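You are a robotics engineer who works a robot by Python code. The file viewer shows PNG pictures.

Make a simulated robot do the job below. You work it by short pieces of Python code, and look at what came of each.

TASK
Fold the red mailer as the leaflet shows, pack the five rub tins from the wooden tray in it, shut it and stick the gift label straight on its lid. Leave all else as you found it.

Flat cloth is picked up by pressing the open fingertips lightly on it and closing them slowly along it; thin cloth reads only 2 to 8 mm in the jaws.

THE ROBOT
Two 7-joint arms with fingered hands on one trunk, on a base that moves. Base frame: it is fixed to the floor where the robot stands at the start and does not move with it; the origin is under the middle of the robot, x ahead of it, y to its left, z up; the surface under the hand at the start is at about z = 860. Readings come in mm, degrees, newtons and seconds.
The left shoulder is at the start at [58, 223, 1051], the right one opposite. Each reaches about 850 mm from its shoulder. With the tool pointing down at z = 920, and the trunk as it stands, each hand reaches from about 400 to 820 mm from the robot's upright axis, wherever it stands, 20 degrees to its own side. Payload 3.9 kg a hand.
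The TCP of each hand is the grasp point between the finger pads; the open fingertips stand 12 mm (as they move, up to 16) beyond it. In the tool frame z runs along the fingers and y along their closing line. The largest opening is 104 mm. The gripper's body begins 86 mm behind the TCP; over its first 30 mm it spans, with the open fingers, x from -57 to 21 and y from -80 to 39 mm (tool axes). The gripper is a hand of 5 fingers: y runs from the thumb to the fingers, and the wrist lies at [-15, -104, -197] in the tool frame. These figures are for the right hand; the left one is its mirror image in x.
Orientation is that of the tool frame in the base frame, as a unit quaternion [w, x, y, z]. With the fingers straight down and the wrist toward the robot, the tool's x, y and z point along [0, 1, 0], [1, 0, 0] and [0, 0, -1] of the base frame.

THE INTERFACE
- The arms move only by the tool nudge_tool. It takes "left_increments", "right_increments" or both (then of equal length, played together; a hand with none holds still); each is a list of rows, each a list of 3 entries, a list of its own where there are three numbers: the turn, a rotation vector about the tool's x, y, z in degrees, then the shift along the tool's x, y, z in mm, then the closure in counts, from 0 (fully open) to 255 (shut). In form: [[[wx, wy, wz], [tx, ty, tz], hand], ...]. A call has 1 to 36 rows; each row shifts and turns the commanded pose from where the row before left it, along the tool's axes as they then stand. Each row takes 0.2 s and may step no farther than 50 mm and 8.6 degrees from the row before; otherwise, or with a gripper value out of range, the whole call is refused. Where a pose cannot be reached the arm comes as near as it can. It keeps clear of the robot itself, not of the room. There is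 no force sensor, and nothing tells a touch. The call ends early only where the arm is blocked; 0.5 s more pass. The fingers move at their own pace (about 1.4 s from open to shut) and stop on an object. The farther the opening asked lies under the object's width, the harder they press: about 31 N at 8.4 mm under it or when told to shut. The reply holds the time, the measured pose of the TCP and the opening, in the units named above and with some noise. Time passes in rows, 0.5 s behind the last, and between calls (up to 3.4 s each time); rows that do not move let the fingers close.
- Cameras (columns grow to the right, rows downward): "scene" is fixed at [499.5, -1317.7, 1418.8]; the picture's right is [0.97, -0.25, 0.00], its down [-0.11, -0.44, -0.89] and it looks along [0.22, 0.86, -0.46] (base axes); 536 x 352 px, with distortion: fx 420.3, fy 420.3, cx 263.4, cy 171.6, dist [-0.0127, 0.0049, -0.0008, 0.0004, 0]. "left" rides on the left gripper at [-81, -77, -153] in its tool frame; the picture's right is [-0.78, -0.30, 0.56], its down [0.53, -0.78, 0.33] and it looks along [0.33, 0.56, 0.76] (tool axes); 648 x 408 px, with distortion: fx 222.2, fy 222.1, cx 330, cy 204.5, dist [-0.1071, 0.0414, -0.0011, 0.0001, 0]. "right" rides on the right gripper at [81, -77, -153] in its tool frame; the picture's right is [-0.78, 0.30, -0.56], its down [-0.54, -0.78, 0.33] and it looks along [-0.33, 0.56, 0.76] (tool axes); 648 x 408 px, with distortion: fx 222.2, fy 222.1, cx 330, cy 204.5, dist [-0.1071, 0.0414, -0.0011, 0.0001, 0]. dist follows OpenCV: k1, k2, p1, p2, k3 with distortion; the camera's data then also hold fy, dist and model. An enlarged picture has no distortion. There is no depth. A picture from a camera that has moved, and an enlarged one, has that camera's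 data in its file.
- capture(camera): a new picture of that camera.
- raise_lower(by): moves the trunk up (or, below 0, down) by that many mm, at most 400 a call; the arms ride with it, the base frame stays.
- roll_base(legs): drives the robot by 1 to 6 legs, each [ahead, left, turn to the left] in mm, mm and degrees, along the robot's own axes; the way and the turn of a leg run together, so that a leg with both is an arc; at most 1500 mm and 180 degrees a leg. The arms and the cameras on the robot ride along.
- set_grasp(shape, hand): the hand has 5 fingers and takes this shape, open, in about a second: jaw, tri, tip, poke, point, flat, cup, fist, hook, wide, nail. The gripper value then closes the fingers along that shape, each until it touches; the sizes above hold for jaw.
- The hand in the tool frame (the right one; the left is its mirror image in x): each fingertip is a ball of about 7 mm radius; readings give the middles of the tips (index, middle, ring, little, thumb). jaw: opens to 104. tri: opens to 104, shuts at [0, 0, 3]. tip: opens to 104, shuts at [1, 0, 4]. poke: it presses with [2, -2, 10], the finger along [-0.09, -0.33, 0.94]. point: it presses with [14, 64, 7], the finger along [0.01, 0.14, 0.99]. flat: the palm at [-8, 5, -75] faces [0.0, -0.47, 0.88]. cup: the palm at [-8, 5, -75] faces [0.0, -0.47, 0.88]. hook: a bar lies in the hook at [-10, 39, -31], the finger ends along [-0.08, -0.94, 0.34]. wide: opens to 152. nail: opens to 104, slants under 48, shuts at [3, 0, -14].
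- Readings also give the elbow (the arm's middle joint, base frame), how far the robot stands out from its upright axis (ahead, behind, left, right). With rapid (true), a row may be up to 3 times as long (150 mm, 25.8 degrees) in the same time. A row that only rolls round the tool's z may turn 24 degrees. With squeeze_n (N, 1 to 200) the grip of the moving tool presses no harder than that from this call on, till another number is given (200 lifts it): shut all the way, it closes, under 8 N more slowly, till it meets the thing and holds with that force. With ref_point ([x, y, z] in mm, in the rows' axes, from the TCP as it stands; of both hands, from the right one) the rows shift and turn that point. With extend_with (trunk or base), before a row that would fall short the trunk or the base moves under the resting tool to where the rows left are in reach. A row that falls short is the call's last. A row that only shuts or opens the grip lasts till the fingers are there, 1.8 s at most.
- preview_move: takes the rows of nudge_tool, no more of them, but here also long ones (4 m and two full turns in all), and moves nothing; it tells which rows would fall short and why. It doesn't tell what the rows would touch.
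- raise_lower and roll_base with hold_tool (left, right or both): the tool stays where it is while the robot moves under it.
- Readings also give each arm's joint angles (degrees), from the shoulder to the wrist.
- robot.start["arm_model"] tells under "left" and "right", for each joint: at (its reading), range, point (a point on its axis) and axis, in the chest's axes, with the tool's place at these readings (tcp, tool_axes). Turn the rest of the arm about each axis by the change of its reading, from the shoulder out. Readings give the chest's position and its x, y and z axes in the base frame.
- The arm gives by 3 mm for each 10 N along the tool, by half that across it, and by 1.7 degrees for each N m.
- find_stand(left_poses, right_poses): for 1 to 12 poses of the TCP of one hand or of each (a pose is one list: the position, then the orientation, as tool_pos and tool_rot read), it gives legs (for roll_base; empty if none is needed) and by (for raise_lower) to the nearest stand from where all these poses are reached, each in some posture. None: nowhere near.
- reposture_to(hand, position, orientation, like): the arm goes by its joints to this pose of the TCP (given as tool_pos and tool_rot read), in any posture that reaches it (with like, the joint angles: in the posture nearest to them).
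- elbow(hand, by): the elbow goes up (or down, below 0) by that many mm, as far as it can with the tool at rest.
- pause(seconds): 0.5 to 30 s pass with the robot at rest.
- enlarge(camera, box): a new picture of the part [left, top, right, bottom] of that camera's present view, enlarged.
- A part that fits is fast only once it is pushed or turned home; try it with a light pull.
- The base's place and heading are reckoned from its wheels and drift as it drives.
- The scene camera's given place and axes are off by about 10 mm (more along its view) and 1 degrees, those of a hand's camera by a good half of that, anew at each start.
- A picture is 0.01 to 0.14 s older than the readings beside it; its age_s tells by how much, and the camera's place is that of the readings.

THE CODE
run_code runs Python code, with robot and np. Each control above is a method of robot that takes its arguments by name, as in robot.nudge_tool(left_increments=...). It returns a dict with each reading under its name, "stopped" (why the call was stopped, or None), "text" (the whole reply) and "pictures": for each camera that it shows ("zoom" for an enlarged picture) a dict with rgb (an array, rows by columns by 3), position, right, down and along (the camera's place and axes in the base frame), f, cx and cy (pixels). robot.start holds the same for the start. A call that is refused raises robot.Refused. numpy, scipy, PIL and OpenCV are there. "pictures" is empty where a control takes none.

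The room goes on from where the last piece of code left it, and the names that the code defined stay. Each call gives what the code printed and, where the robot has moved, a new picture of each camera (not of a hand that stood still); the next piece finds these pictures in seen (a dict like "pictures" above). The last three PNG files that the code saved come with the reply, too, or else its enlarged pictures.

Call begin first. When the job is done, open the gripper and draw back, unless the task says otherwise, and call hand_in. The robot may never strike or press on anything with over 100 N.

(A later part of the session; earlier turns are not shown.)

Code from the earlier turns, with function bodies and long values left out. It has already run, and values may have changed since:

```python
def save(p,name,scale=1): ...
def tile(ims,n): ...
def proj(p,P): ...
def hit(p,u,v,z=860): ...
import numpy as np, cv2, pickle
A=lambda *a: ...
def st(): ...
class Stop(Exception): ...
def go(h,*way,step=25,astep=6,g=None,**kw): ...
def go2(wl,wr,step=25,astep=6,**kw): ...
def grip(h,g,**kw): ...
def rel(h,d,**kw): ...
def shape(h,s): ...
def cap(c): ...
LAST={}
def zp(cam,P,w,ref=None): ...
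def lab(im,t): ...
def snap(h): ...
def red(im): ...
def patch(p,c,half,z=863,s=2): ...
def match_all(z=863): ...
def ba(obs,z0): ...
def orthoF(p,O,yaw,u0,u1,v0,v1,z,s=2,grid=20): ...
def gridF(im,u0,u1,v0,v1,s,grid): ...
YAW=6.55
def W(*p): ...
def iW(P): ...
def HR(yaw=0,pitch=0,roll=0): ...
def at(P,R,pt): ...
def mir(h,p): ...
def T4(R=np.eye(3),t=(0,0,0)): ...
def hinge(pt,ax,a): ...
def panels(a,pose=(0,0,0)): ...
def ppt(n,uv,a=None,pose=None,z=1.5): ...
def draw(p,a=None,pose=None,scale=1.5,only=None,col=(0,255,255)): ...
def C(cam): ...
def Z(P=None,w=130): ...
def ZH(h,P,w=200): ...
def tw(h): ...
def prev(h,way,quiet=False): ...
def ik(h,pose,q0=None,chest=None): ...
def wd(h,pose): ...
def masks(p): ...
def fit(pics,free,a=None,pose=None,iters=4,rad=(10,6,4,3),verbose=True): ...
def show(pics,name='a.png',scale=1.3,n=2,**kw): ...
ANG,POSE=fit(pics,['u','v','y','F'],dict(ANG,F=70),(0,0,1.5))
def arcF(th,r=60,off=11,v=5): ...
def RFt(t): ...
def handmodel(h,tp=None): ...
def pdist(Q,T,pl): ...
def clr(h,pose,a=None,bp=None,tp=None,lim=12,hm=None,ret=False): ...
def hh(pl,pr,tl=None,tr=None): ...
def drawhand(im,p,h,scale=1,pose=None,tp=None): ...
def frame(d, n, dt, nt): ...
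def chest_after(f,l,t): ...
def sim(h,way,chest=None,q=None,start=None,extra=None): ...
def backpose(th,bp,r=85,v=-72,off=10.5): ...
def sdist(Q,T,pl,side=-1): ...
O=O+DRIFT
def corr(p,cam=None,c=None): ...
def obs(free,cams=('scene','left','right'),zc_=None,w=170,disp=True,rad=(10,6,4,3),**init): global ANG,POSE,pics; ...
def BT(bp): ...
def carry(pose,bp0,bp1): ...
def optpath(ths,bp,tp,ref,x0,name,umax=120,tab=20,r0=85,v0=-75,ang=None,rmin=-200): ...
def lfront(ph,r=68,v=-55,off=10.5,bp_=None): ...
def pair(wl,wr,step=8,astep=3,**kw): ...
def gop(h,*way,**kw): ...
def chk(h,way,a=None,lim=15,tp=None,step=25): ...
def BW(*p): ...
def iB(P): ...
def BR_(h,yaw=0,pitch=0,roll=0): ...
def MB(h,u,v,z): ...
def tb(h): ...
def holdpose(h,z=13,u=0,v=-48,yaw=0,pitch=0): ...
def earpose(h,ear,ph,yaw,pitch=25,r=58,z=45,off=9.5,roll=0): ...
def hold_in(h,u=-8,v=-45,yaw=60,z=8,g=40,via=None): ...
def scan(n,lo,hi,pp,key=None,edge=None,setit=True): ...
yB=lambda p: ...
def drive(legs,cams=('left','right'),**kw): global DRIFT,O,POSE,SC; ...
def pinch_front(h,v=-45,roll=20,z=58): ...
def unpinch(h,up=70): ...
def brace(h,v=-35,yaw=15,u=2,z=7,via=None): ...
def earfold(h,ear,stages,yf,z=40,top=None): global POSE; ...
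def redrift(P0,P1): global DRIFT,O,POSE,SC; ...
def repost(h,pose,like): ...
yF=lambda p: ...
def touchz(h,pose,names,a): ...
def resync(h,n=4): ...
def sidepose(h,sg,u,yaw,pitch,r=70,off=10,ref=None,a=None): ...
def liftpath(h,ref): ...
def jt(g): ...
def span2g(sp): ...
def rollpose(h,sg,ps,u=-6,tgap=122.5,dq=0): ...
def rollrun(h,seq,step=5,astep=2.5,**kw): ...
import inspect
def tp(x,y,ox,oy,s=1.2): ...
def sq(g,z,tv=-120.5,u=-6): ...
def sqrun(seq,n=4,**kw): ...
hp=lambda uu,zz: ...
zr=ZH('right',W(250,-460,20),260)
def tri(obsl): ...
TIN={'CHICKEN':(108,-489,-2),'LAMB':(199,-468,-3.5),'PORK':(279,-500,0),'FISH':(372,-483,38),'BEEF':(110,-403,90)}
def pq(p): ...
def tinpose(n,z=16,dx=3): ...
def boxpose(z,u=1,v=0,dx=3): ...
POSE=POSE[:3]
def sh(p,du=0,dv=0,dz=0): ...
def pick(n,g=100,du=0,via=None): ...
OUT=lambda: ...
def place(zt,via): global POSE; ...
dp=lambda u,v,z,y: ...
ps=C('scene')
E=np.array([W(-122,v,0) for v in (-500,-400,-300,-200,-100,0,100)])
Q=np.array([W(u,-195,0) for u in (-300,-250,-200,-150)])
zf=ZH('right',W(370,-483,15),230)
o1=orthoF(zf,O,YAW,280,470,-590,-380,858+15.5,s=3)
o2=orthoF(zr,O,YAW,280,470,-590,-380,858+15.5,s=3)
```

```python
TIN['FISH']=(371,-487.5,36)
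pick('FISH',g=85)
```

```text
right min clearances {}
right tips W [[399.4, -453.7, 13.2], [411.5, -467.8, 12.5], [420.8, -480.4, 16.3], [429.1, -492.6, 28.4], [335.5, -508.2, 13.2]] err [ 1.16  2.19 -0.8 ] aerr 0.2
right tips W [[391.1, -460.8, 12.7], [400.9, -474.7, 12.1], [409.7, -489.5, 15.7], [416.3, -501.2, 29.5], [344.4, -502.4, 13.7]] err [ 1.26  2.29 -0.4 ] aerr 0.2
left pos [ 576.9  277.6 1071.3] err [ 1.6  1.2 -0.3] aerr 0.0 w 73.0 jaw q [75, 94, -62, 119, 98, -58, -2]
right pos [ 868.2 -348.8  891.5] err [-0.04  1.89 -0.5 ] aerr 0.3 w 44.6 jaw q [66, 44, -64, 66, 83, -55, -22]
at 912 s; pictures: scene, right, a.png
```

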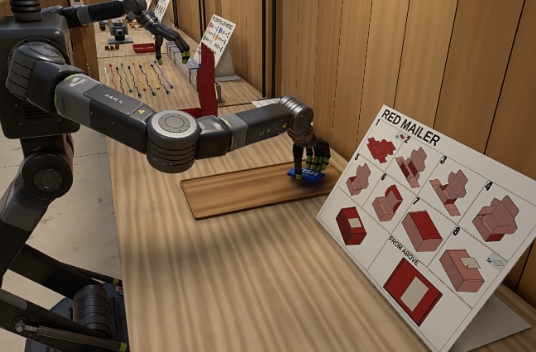

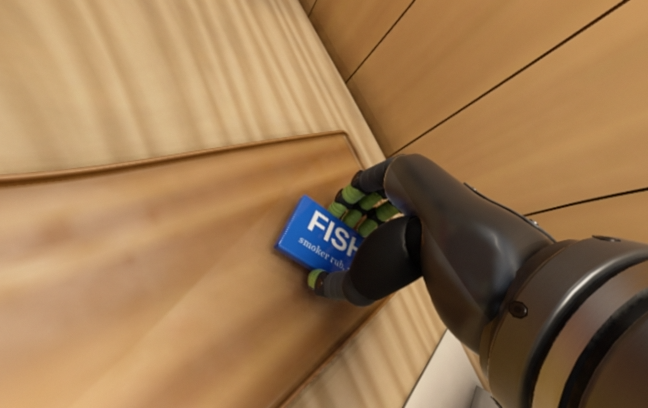

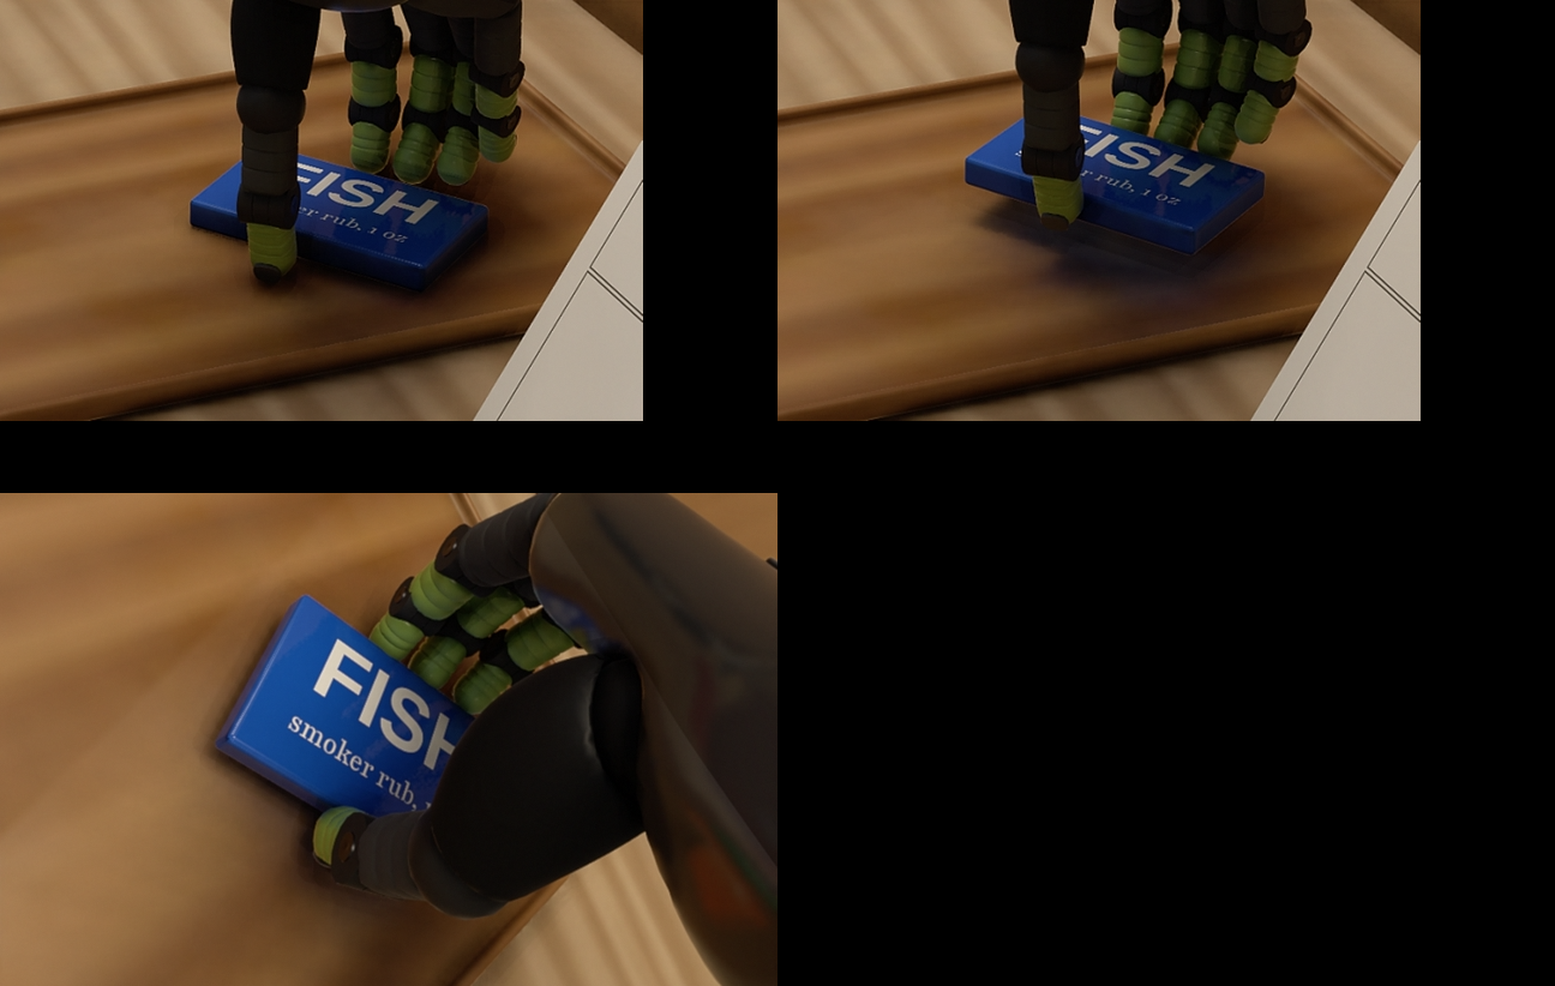

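```python
zlab=ZH('left',W(450,-17,70),110); save(zlab,'b.png',1.3)
gop('right',at(W(320,-475,55),HR(10,0,0),A(-3,0,0)),step=15)
P0,P1=drive([[-160,0,0]]); st(); print(np.round(iW(A(*LAST['robot x, y, heading'][:2],858))))
POSE=POSE[:3]
way=[at(W(115,-400,65),HR(-3,0,0),A(-3,0,0)),boxpose(125,-14,-175),boxpose(125,-8,0)]
gop('right',*way,step=18)
obs(list('uvy'),disp=True); POSE=POSE[:3]
```

```text
fit {'u': '117.6(0.2)', 'v': '-112.8(0.2)', 'y': '-3.1(0.1)'} n 153 med 0.70
drive None [64.2, -152.7, 6.1]
fit {'u': '118.2(0.2)', 'v': '-114.5(0.2)', 'y': '-3.5(0.1)'} n 230 med 0.84
apparent shift [ 0.61 -1.72 -0.45  0.    0.    0.  ]
left pos [ 415.   257.2 1072.3] err [0. 0. 0.] aerr 0.0 w 73.0 jaw q [75, 94, -62, 119, 98, -57, -2]
right pos [ 656.5 -360.3  912.7] err [0. 0. 0.] aerr 0.0 w 44.2 jaw q [65, 53, -68, 93, 56, -58, 32]
[-407. -197.    0.]
fit {'u': '117.5(0.1)', 'v': '-115.3(0.1)', 'y': '-3.2(0.0)'} n 516 med 0.83
at 920 s; pictures: scene, right, left, b.png, a.png
```

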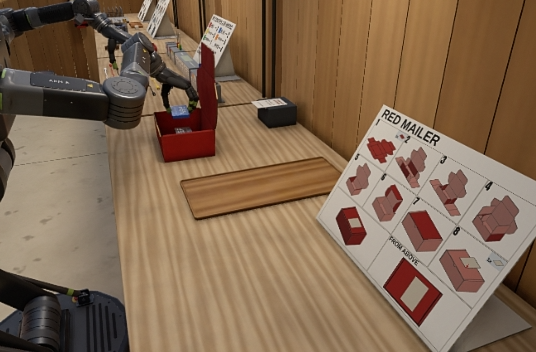

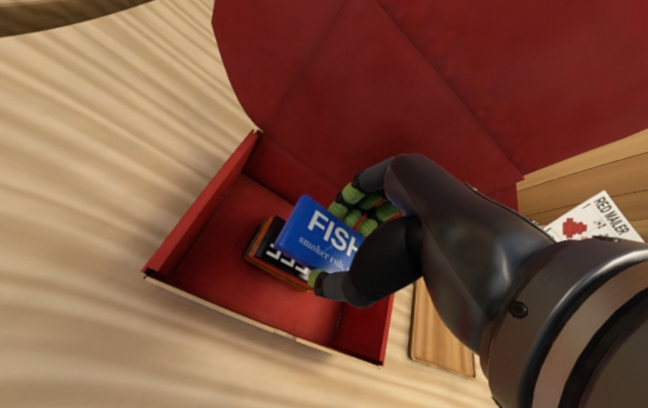

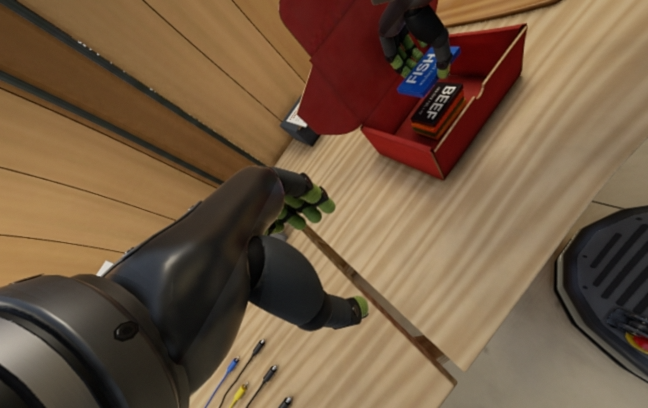

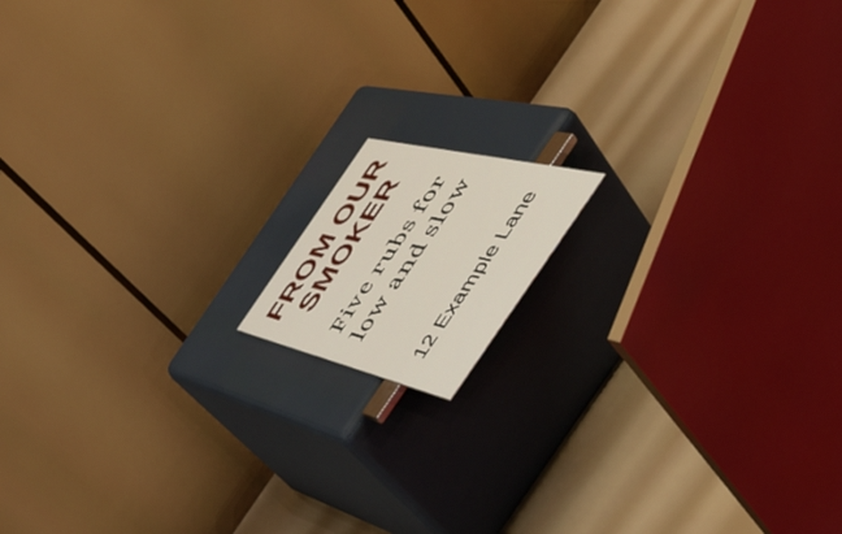

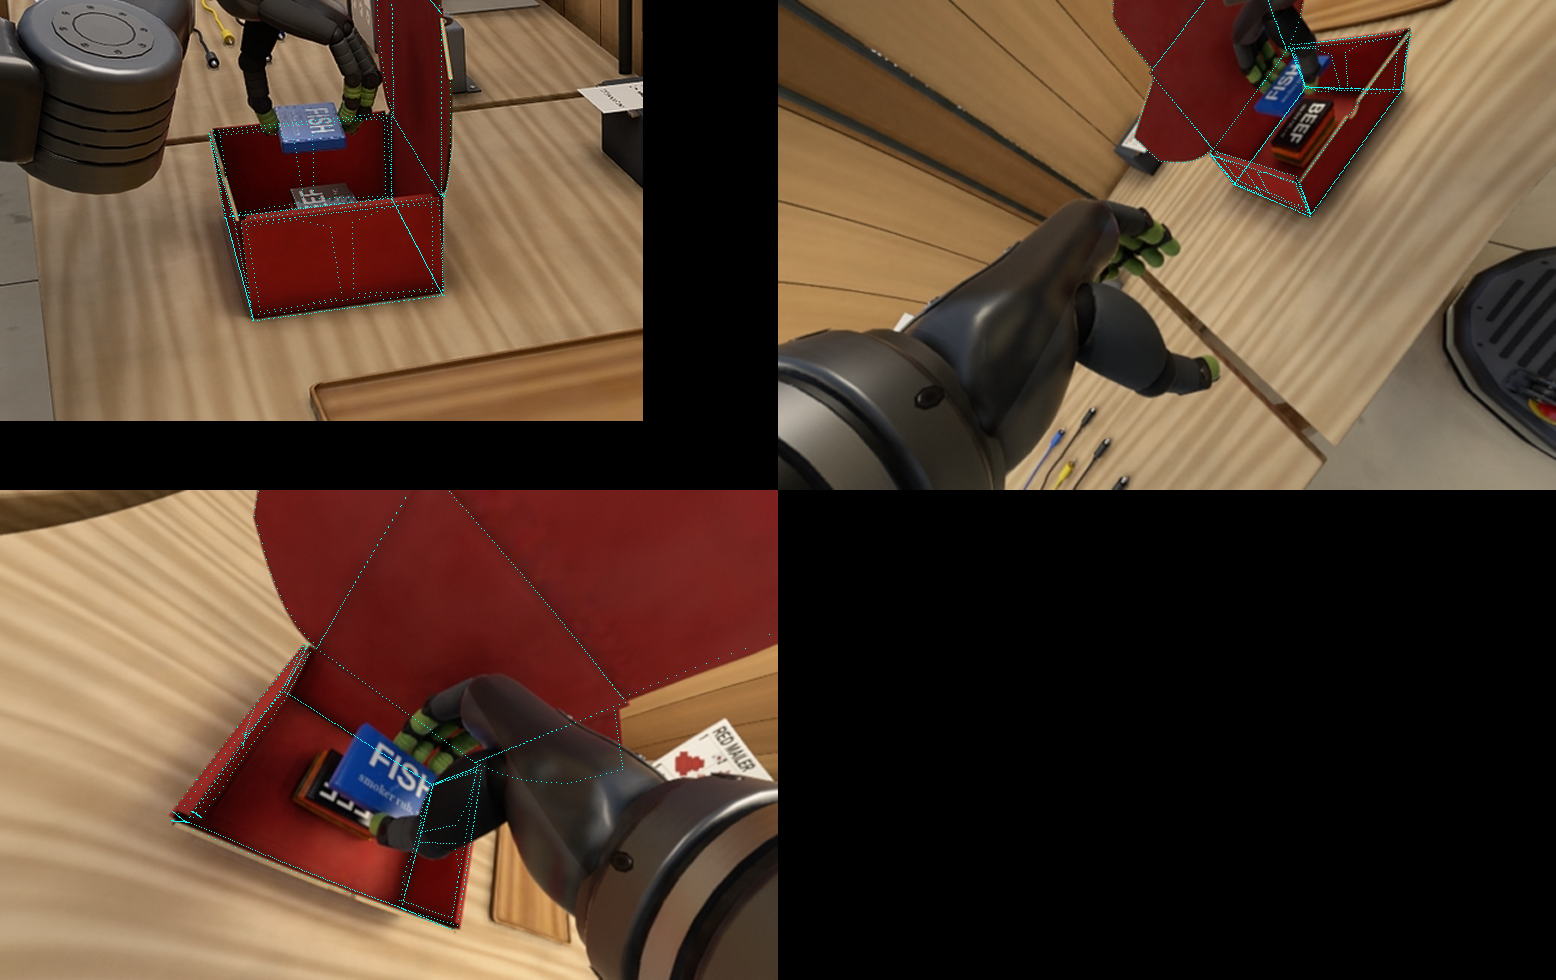

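```python
zt=58
gop('right',boxpose(zt+40),boxpose(zt+9),step=15); go('right',boxpose(zt),step=3); tb('right')
grip('right',100); go('right',boxpose(95,-2),boxpose(135,-8),step=15)
grip('right',100,squeeze_n=200)
gop('right',boxpose(150,-40,-120),step=25)
obs(list('uvy')+['F','B','lid','DL','DR','T'],disp=True); POSE=POSE[:3]
save(tile([ZH('left',BW(0,0,25),150)['rgb'],ZH('right',BW(0,0,25),220)['rgb']],2),'b.png',1.2); st()
```

```text
right tips B [[32.0, 9.0, 57.0], [30.0, -7.0, 57.0], [29.0, -26.0, 61.0], [28.0, -39.0, 73.0], [-32.0, 3.0, 58.0]] err [ 1.3 -0.5  3. ] aerr 0.3
fit {'u': '117.1(0.1)', 'v': '-115.3(0.1)', 'y': '-3.3(0.1)', 'F': '89.7(0.4)', 'B': '85.7(0.3)', 'lid': '1.2(0.4)', 'DL': '2.2(0.5)', 'DR': '7.6(0.3)', 'T': '-0.0(1.6)'} n 586 med 0.85
left pos [ 417.1  258.4 1071. ] err [ 2.1  1.2 -1.3] aerr 0.1 w 73.0 jaw q [75, 94, -62, 119, 98, -58, -2]
right pos [ 543.8 -131.7 1007.4] err [ 0.86 -0.48 -0.6 ] aerr 0.3 w 64.2 jaw q [74, 22, -68, 110, 41, -102, 75]
at 928 s; pictures: scene, right, a.png, b.png
```

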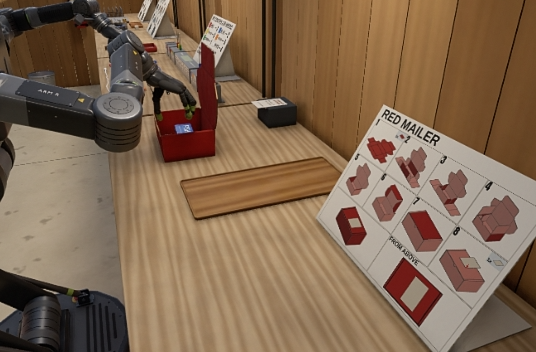

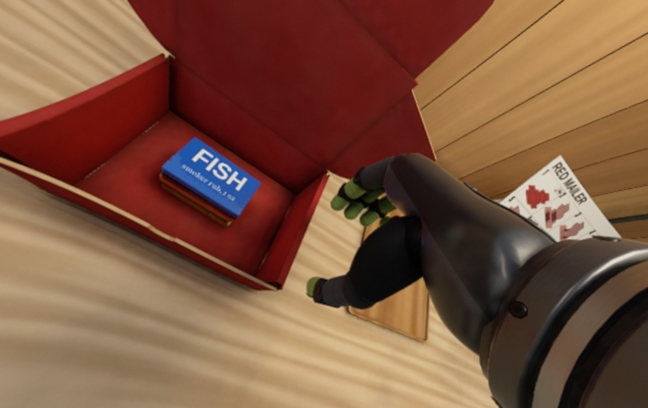

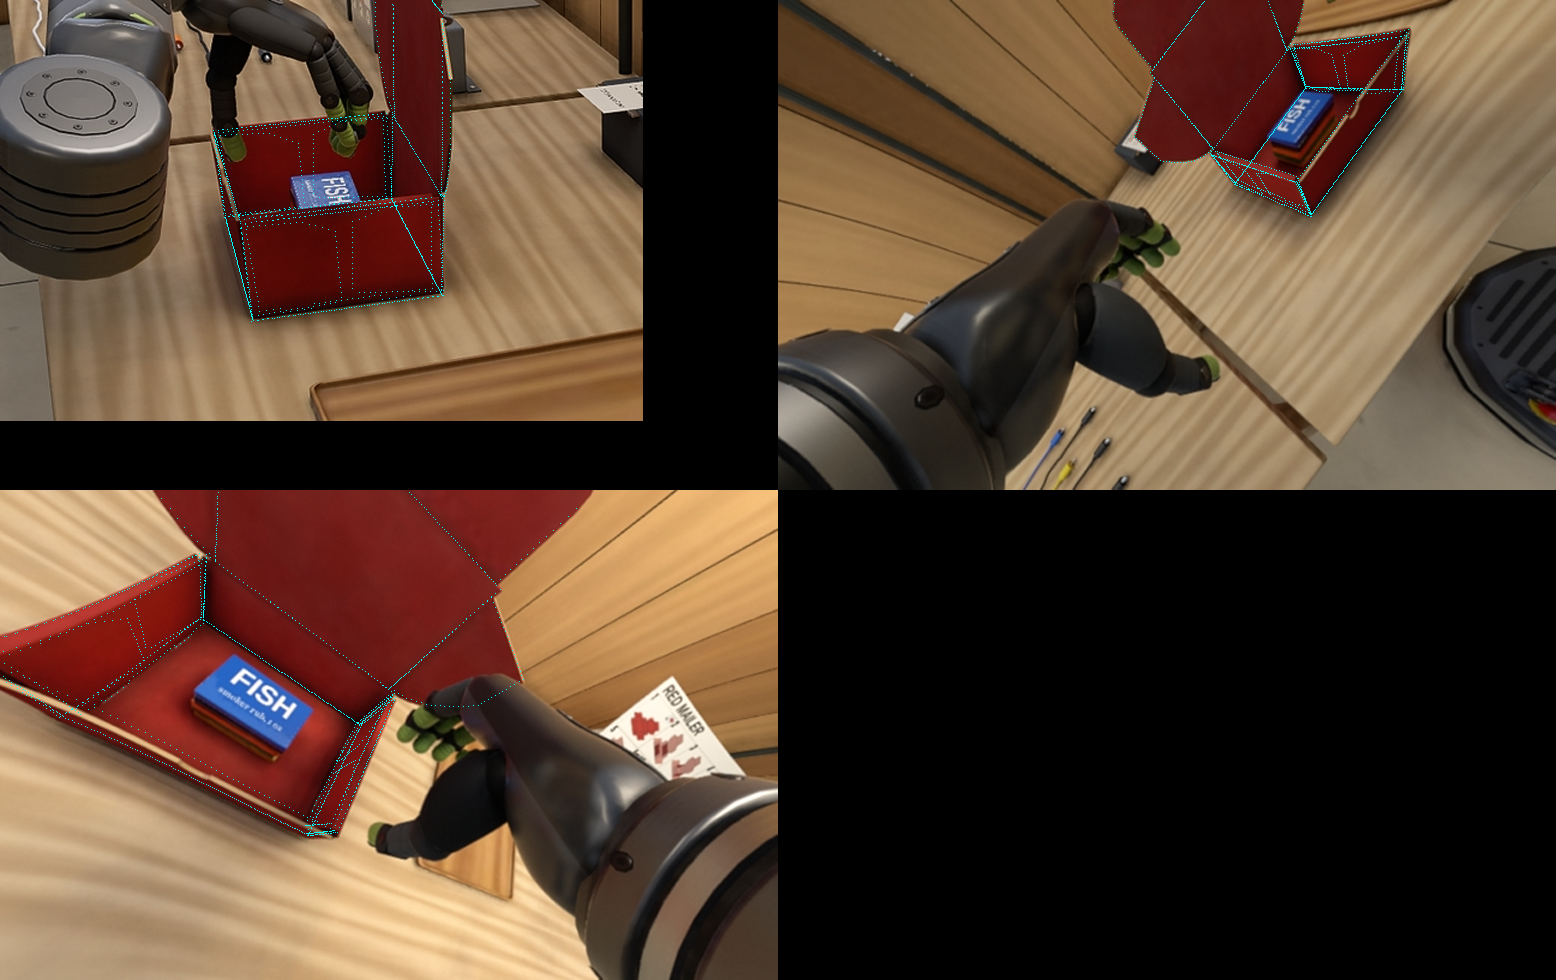

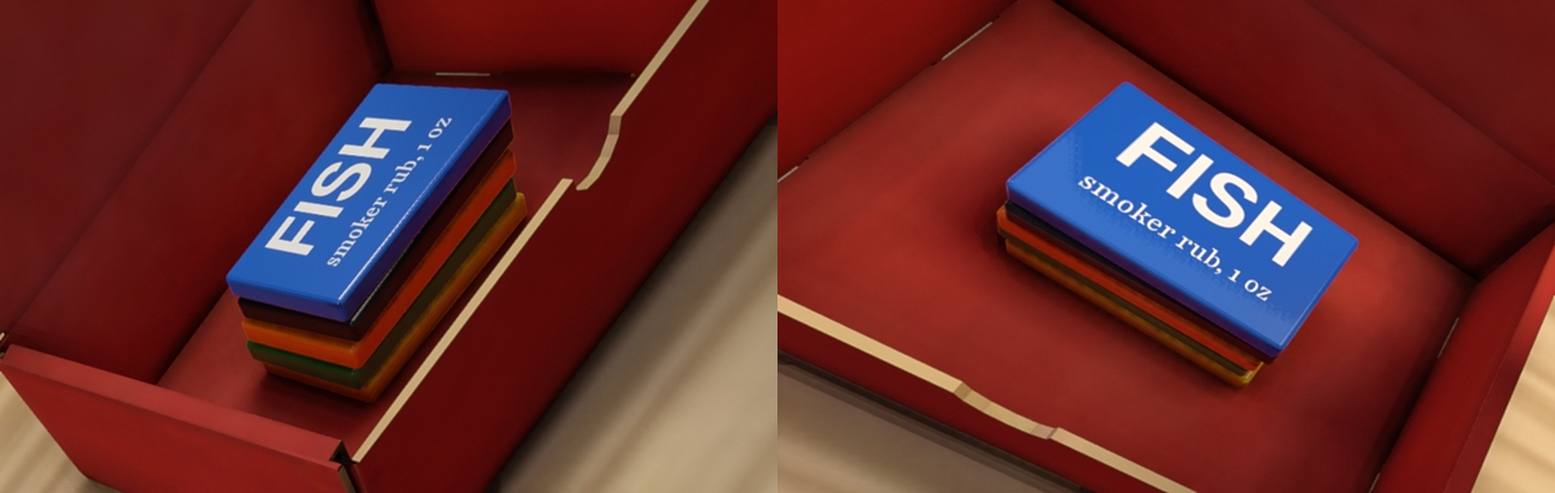

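```python
wl=[(W(10,60,200),HR(-25,5,0))]; wr=[(W(10,-360,190),HR(20,5,0))]
sim('left',wl); sim('right',wr)
go2(wl,wr,step=25); st()
P0,P1=drive([[65,82,0]]); POSE=POSE[:3]; st(); print(np.round(iW(A(*LAST['robot x, y, heading'][:2],858))))
pn=panels(ANG,POSE)
for n in ('B','lid','DR','DL','T','F'):
    print(n,np.round(pn[n][1],1).tolist())
for n in ('lid','DR','T'):
    T,poly=pn[n][:2]; poly=np.array(poly); print(n,np.round(iB(np.c_[poly[:,:2],np.full(len(poly),1.5)]@T[:3,:3].T+T[:3,3])).tolist())
print(ANG)
```

```text
[ 77  77 -63 128  76 -64  29] e 0.0 wd 313 elb [-293  344  323] 
[ 69  56 -56 132  59 -82  48] e 0.0 wd 295 elb [-206 -680  275] 
left pos [ 452.9  151.2 1057.7] err [ 3.72  1.36 -0.3 ] aerr 0.4 w 73.0 jaw q [74, 77, -61, 128, 76, -64, 28]
right pos [ 499.5 -267.8 1046. ] err [ 2.42 -0.39 -2.  ] aerr 0.1 w 64.2 jaw q [69, 56, -56, 132, 59, -82, 48]
fit {'u': '115.9(0.1)', 'v': '-114.3(0.1)', 'y': '-2.7(0.1)'} n 427 med 0.81
drive None [120.7, -61.1, 6.1]
fit {'u': '117.1(0.1)', 'v': '-114.7(0.1)', 'y': '-3.3(0.1)'} n 344 med 0.75
apparent shift [ 1.19 -0.43 -0.6   0.    0.    0.  ]
left pos [ 509.6  241.5 1056.6] err [0. 0. 0.] aerr 0.0 w 73.0 jaw q [74, 77, -61, 128, 76, -64, 28]
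right pos [ 555.6 -177.6 1047.3] err [0. 0. 0.] aerr 0.0 w 64.2 jaw q [69, 56, -56, 132, 59, -82, 48]
[-340. -112.    0.]
B [[77.0, -110.5, 1.5], [160.0, -110.5, 1.5], [160.0, 110.5, 1.5], [77.0, 110.5, 1.5]]
lid [[160.0, -102.5, 1.5], [310.0, -102.5, 1.5], [310.0, 102.5, 1.5], [160.0, 102.5, 1.5]]
DR [[162.0, -102.5, 1.5], [168.0, -123.0, 1.5], [181.0, -143.0, 1.5], [200.0, -160.0, 1.5], [226.0, -176.0, 1.5], [278.0, -176.0, 1.5], [302.0, -102.5, 1.5]]
DL [[162.0, 102.5, 1.5], [168.0, 123.0, 1.5], [181.0, 143.0, 1.5], [200.0, 160.0, 1.5], [226.0, 176.0, 1.5], [278.0, 176.0, 1.5], [302.0, 102.5, 1.5]]
T [[310.0, -97.0, 1.5], [367.0, -97.0, 1.5], [381.0, -91.0, 1.5], [387.0, -77.0, 1.5], [387.0, 77.0, 1.5], [381.0, 91.0, 1.5], [367.0, 97.0, 1.5], [310.0, 97.0, 1.5]]
F [[-77.0, -110.5, 1.5], [-160.0, -110.5, 1.5], [-160.0, 110.5, 1.5], [-77.0, 110.5, 1.5]]
lid [[83.0, -102.0, 84.0], [92.0, -102.0, 234.0], [92.0, 102.0, 234.0], [83.0, 102.0, 84.0]]
DR [[83.0, -102.0, 86.0], [81.0, -123.0, 92.0], [79.0, -143.0, 106.0], [78.0, -159.0, 125.0], [77.0, -175.0, 151.0], [80.0, -175.0, 203.0], [91.0, -102.0, 226.0]]
T [[92.0, -97.0, 234.0], [95.0, -97.0, 291.0], [96.0, -91.0, 305.0], [96.0, -77.0, 311.0], [96.0, 77.0, 311.0], [96.0, 91.0, 305.0], [95.0, 97.0, 291.0], [92.0, 97.0, 234.0]]
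{'F': np.float64(89.66513688163496), 'B': np.float64(85.6506654744379), 'FL': 91, 'FR': 93, 'BL': 87, 'BR': 96, 'L': 90, 'L2': 90, 'L3': 90, 'R': 90, 'R2': 90, 'R3': 90, 'lid': np.float64(1.1862298910242088), 'DL': np.float64(2.2042758309048867), 'DR': np.float64(7.568981805839546), 'T': np.float64(-0.00945613057529636)}
at 932 s; pictures: scene, right, left
```

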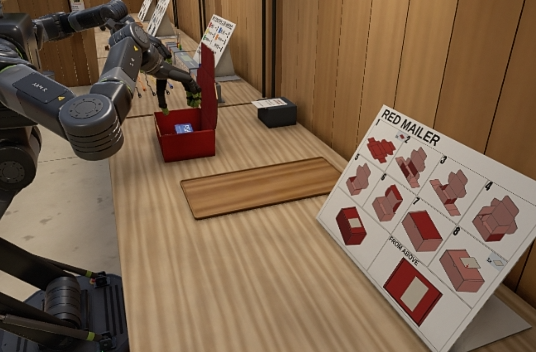

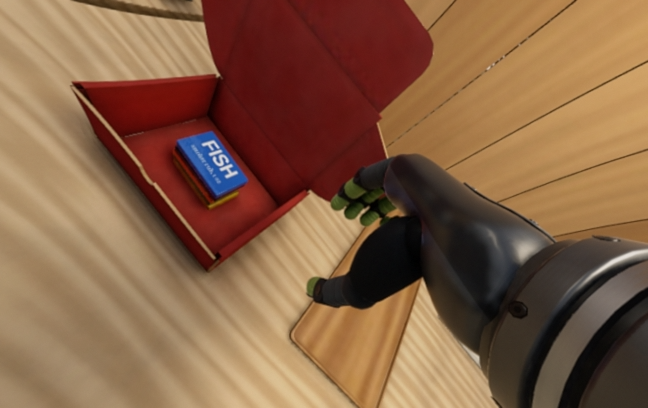

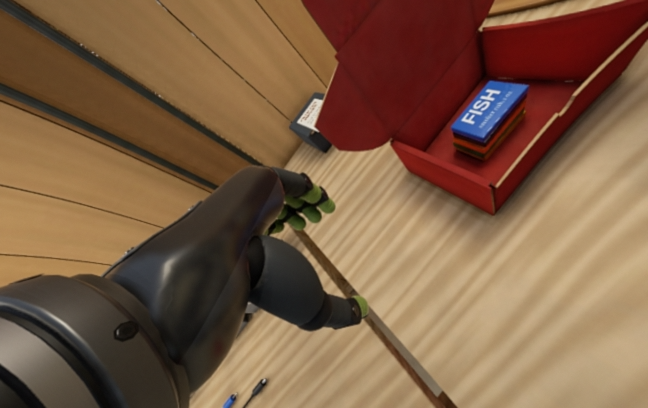

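```python
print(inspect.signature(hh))
def dpose(h,ph,g=110,r=55,hh_=84,off=9,lam=None,roll=85,yaw=None):
    n='DR' if h=='right' else 'DL'; t=-1 if h=='right' else 1
    a=dict(ANG,**{n:ph})
    if lam is not None: a['lid']=lam
    P=ppt(n,(160+hh_,t*(102.5+r)),a,z=1.5-off)
    j=jt(g); ref=mir(h,(j[0]+j[1])/2)
    return at(P,BR_(h,-0.22*max(ph,0) if yaw is None else yaw,0,roll),ref),a
hb=holdpose('left',7,-2,-30,15)
print({k:(round(v[0]),v[1]) for k,v in clr('left',holdpose('left',13,-2,-30,15),tp=mir('left',jt(22)),ret=True).items() if v[0]<25})
for ph in (-10,8,25,45,65,85,100):
    p,a=dpose('right',ph)
    c={k:(round(v[0]),v[1]) for k,v in clr('right',p,a,tp=jt(110),ret=True).items() if v[0]<20}
    try: d=hh(hb,p)
    except Exception as e: d=str(e)
    print(ph,np.round(iB(p[0])),c,d)
way=[(BW(-10,-280,175),BR_('right',10,0,45)),(BW(55,-235,170),BR_('right',0,0,85)),dpose('right',-10)[0]]
sim('right',way+[dpose('right',ph)[0] for ph in (8,45,85,100)])
```

```text
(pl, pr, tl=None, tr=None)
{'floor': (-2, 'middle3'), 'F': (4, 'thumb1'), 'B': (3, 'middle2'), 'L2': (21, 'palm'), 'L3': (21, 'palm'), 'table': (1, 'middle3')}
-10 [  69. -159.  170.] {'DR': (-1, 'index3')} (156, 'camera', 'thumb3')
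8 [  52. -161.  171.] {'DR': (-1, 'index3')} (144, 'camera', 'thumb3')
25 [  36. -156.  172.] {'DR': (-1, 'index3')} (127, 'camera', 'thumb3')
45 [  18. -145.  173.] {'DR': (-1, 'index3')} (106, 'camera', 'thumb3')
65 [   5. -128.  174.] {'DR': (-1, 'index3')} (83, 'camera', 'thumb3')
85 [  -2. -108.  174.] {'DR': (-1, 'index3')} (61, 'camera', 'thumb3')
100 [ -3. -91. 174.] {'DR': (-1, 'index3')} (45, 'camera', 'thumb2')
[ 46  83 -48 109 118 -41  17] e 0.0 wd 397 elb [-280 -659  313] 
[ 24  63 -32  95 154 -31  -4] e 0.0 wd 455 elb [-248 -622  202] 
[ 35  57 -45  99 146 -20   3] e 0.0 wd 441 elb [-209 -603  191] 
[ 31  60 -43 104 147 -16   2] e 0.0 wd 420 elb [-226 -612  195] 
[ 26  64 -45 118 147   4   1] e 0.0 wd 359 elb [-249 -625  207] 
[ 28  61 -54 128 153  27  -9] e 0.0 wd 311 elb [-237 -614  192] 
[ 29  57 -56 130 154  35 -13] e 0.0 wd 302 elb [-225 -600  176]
at 932 s; pictures: none, as the robot has not moved
```

```python
def brace2(h,v=-33,via=None):
    hp=lambda uu,zz: holdpose(h,zz,uu,v,15)
    way=(via or [])+[hp(-25,150),hp(-8,115),hp(-3,75),hp(-2,24)]
    chk(h,way,lim=10,tp=mir(h,jt(42))); sim(h,way[-4:-3]+way[-1:])
    gop(h,*way[:-2],g=42,step=25); go(h,*way[-2:],step=14); grip(h,22); go(h,hp(-2,6),step=4); tb(h)
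gop('right',(BW(-20,-260,185),BR_('right',15,0,30)),g=110,step=25)
brace2('left')
gop('right',*way,step=22); st()
obs(list('uvy'),disp=True); POSE=POSE[:3]
```

```text
left min clearances {'F': (5, 'thumb1', 16), 'B': (6, 'ring2', 16), 'floor': (9, 'middle3', 16)}
[ 78  31 -74 119  50 -88  65] e 0.0 wd 353 elb [-37 259 278] 
[ 66  31 -82 110  35 -74  64] e 0.0 wd 393 elb [-57 258 218] 
left tips B [[49.0, 11.0, 14.0], [52.0, 28.0, 14.0], [58.0, 42.0, 17.0], [59.0, 58.0, 34.0], [-56.0, 45.0, 14.0]] err [-0.6 -2.3 10.3] aerr 1.3
left pos [570.8  19.1 874.5] err [-0.82 -2.21 10.5 ] aerr 1.4 w 92.4 jaw q [64, 31, -83, 111, 32, -74, 65]
right pos [ 652.4 -169.1 1027.3] err [-1.37 -2.95 -0.72] aerr 0.3 w 57.6 jaw q [30, 54, -37, 99, 134, -23, 11]
fit {'u': '116.0(0.1)', 'v': '-115.9(0.2)', 'y': '-3.5(0.1)'} n 396 med 0.90
at 946 s; pictures: scene, right, left, a.png
```

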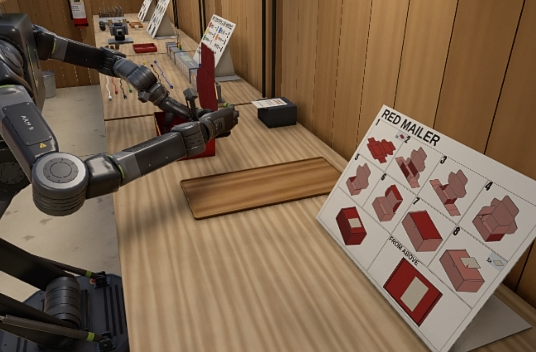

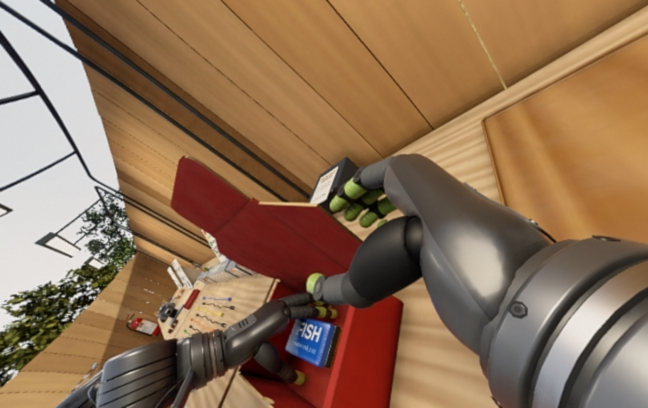

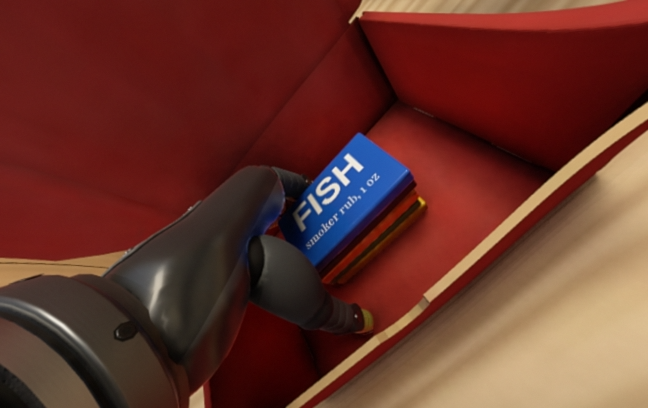

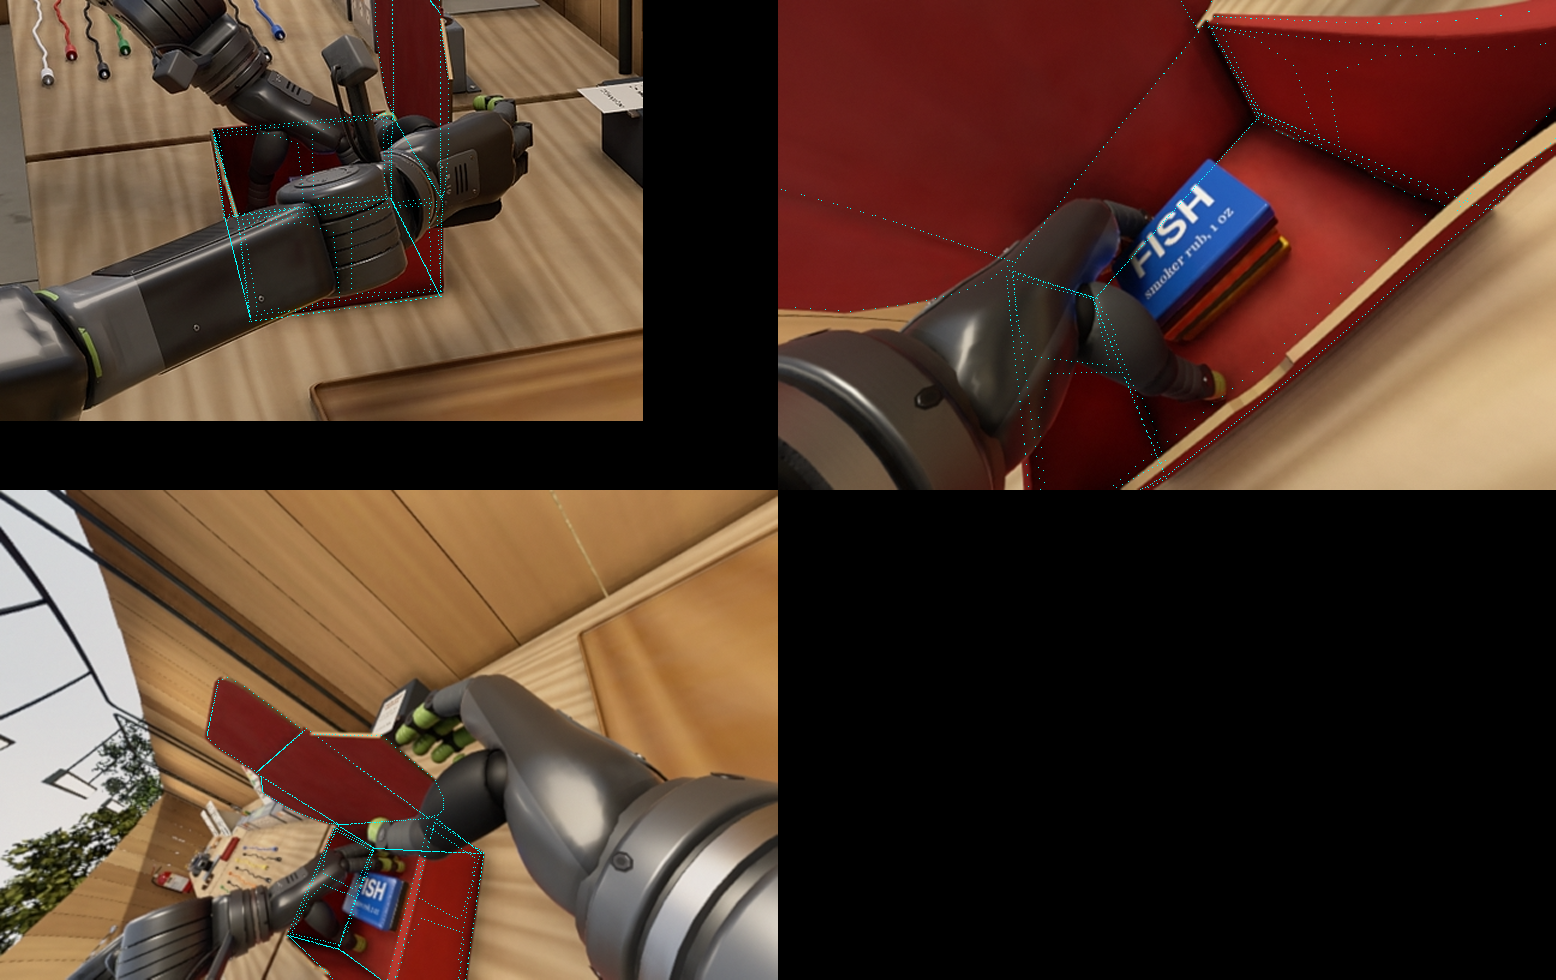

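```python
go('right',*[dpose('right',ph)[0] for ph in (8,25,45)],step=7,astep=3); tb('right')
obs(list('uvy')+['lid','DR'],disp=True,lid=10,DR=33); POSE=POSE[:3]
```

```text
right tips B [[54.0, -149.0, 180.0], [55.0, -151.0, 162.0], [54.0, -155.0, 145.0], [51.0, -167.0, 132.0], [-18.0, -138.0, 172.0]] err [-0.7 -2.5 -0. ] aerr 0.6
fit {'u': '116.0(0.1)', 'v': '-115.7(0.2)', 'y': '-3.4(0.1)', 'lid': '13.3(0.1)', 'DR': '24.3(0.4)'} n 419 med 1.15
at 948 s; pictures: scene, right, a.png
```

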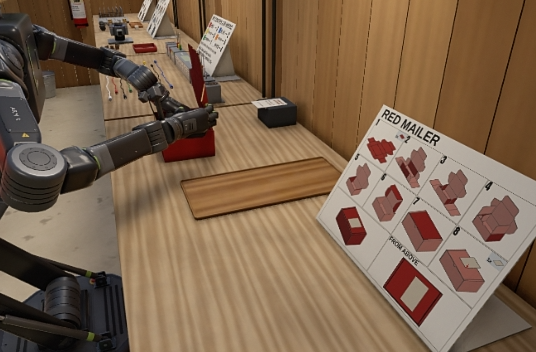

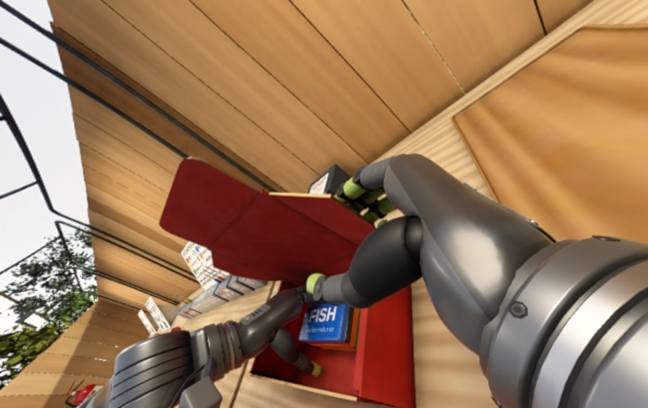

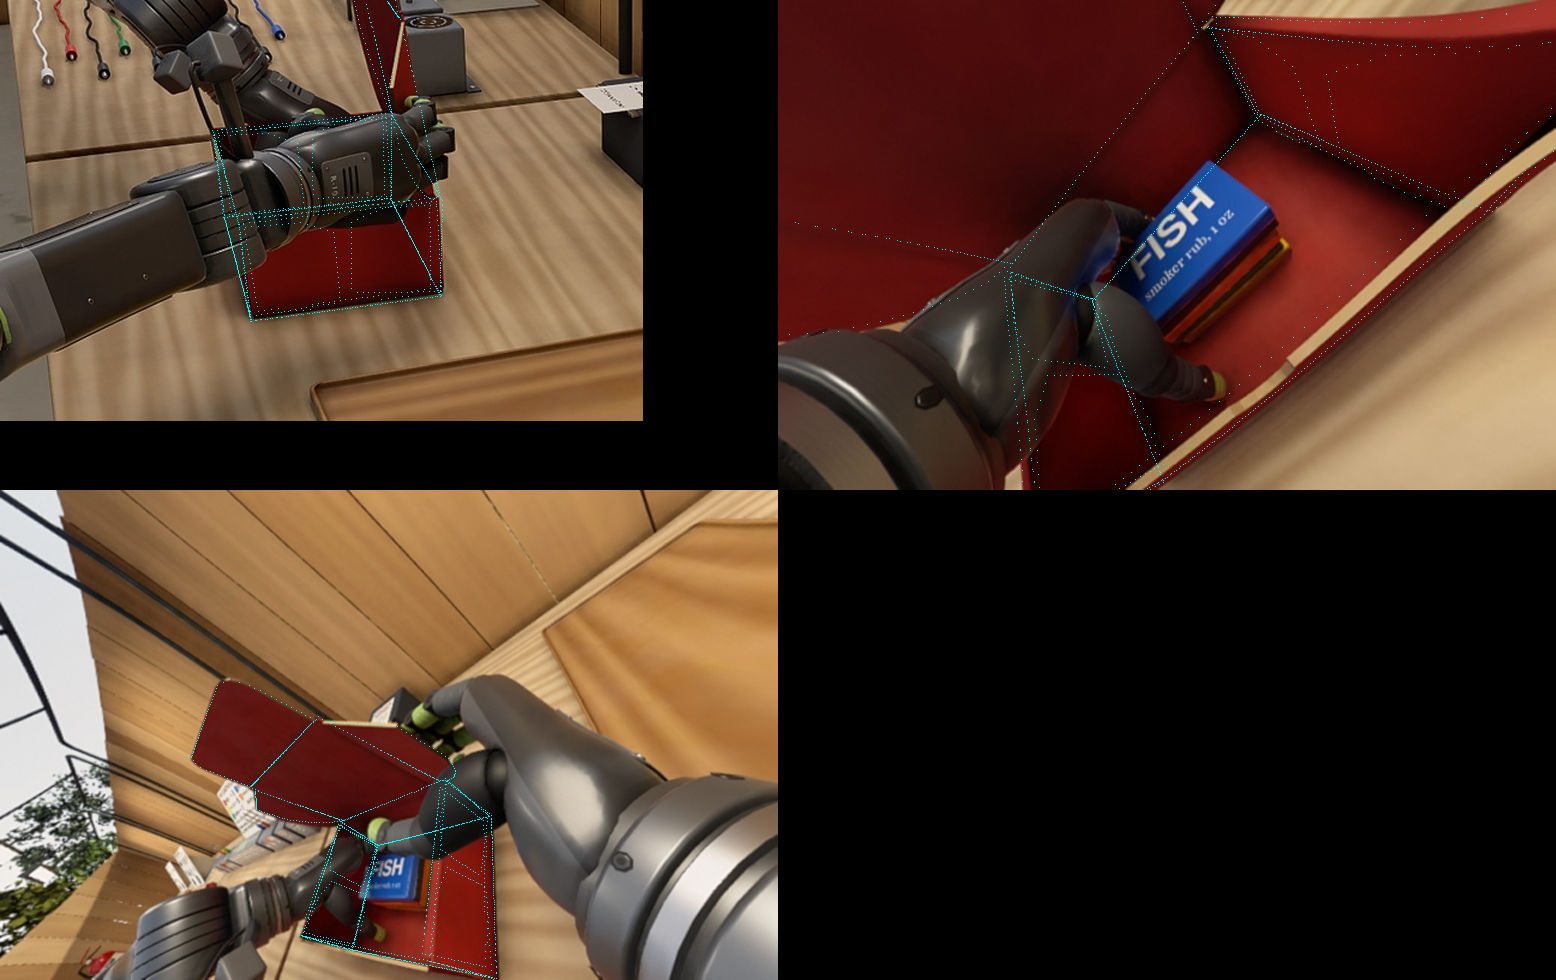

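```python
go('right',*[dpose('right',ph,lam=l)[0] for ph,l in ((40,12),(55,11),(70,9))],step=7,astep=3); tb('right')
obs(list('uvy')+['lid','DR'],disp=True,lid=12,DR=66); POSE=POSE[:3]
```

```text
right tips B [[29.0, -133.0, 172.0], [29.0, -135.0, 155.0], [28.0, -140.0, 139.0], [24.0, -150.0, 126.0], [-42.0, -114.0, 165.0]] err [ 1.1 -3.9 -1. ] aerr 0.4
fit {'u': '115.6(0.1)', 'v': '-115.0(0.2)', 'y': '-3.1(0.1)', 'lid': '14.4(0.1)', 'DR': '67.4(1.3)'} n 378 med 0.98
at 950 s; pictures: scene, right, a.png
```

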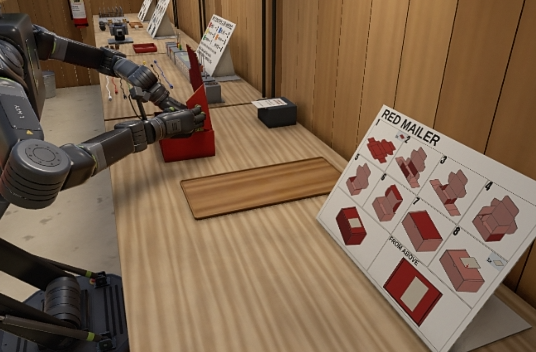

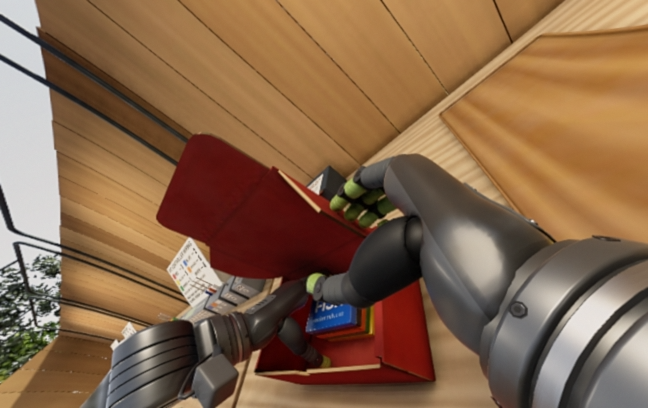

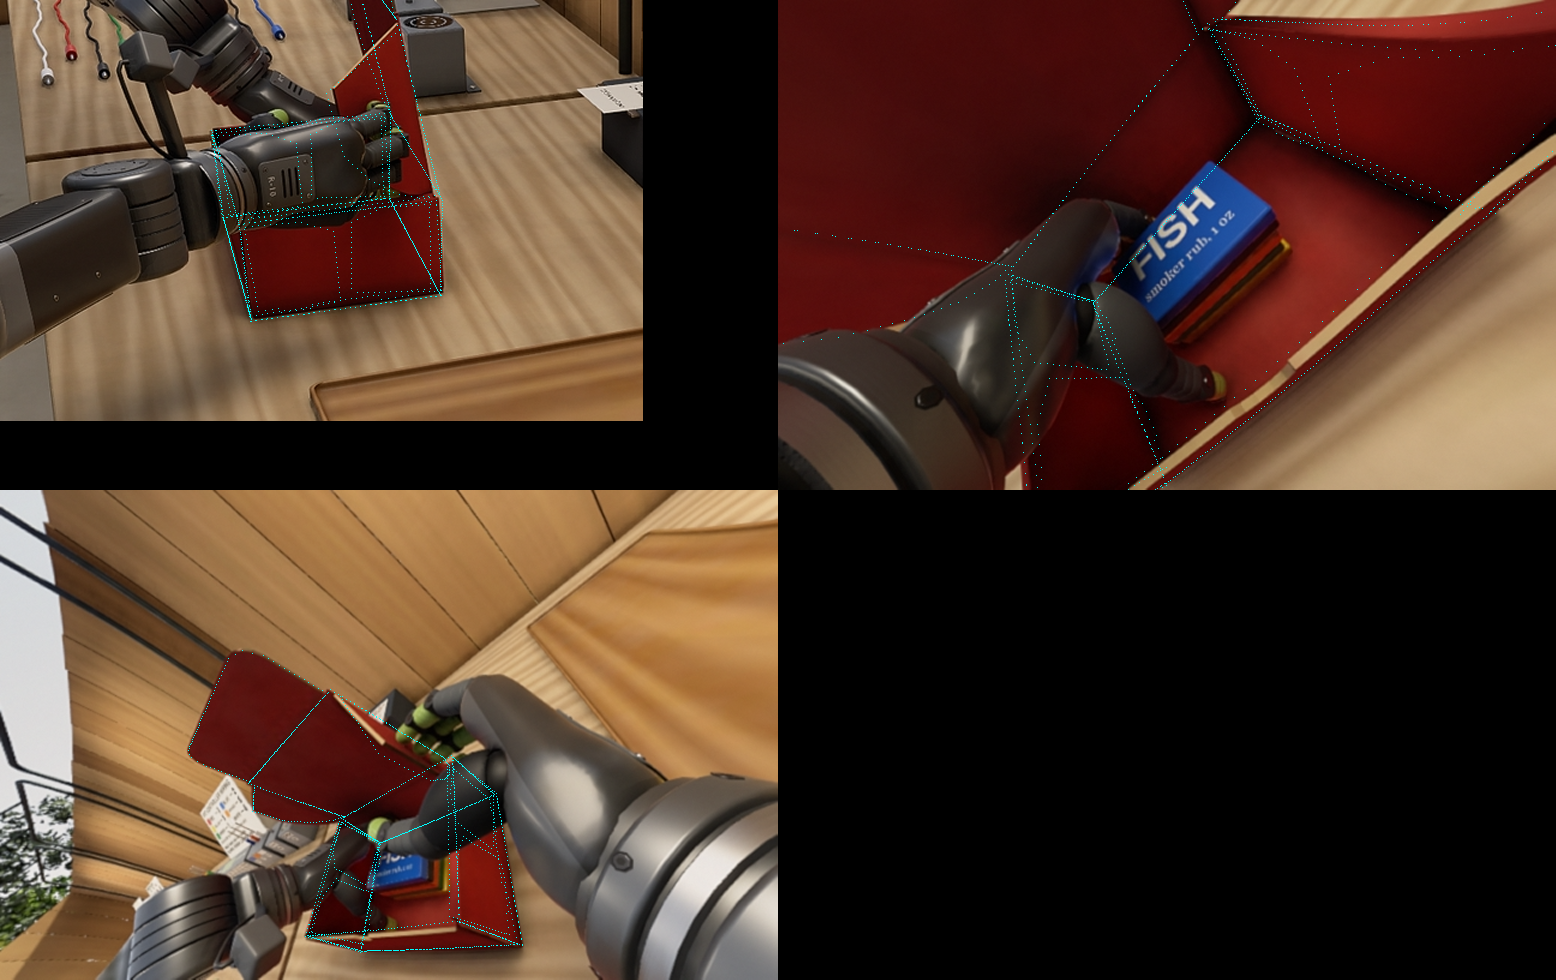

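```python
go('right',*[dpose('right',ph,lam=l,off=7.5)[0] for ph,l in ((85,7),(100,4))],step=6,astep=3); tb('right')
obs(list('uvy')+['lid','DR'],disp=True,lid=6,DR=97); POSE=POSE[:3]
```

```text
right tips B [[29.0, -103.0, 176.0], [28.0, -104.0, 159.0], [26.0, -109.0, 142.0], [21.0, -119.0, 130.0], [-39.0, -76.0, 170.0]] err [ 0.5 -2.9 -0.8] aerr 0.6
fit {'u': '115.5(0.1)', 'v': '-115.2(0.2)', 'y': '-3.1(0.1)', 'lid': '8.4(0.2)', 'DR': '145.8(13.2)'} n 344 med 1.18
at 952 s; pictures: scene, right, a.png
```

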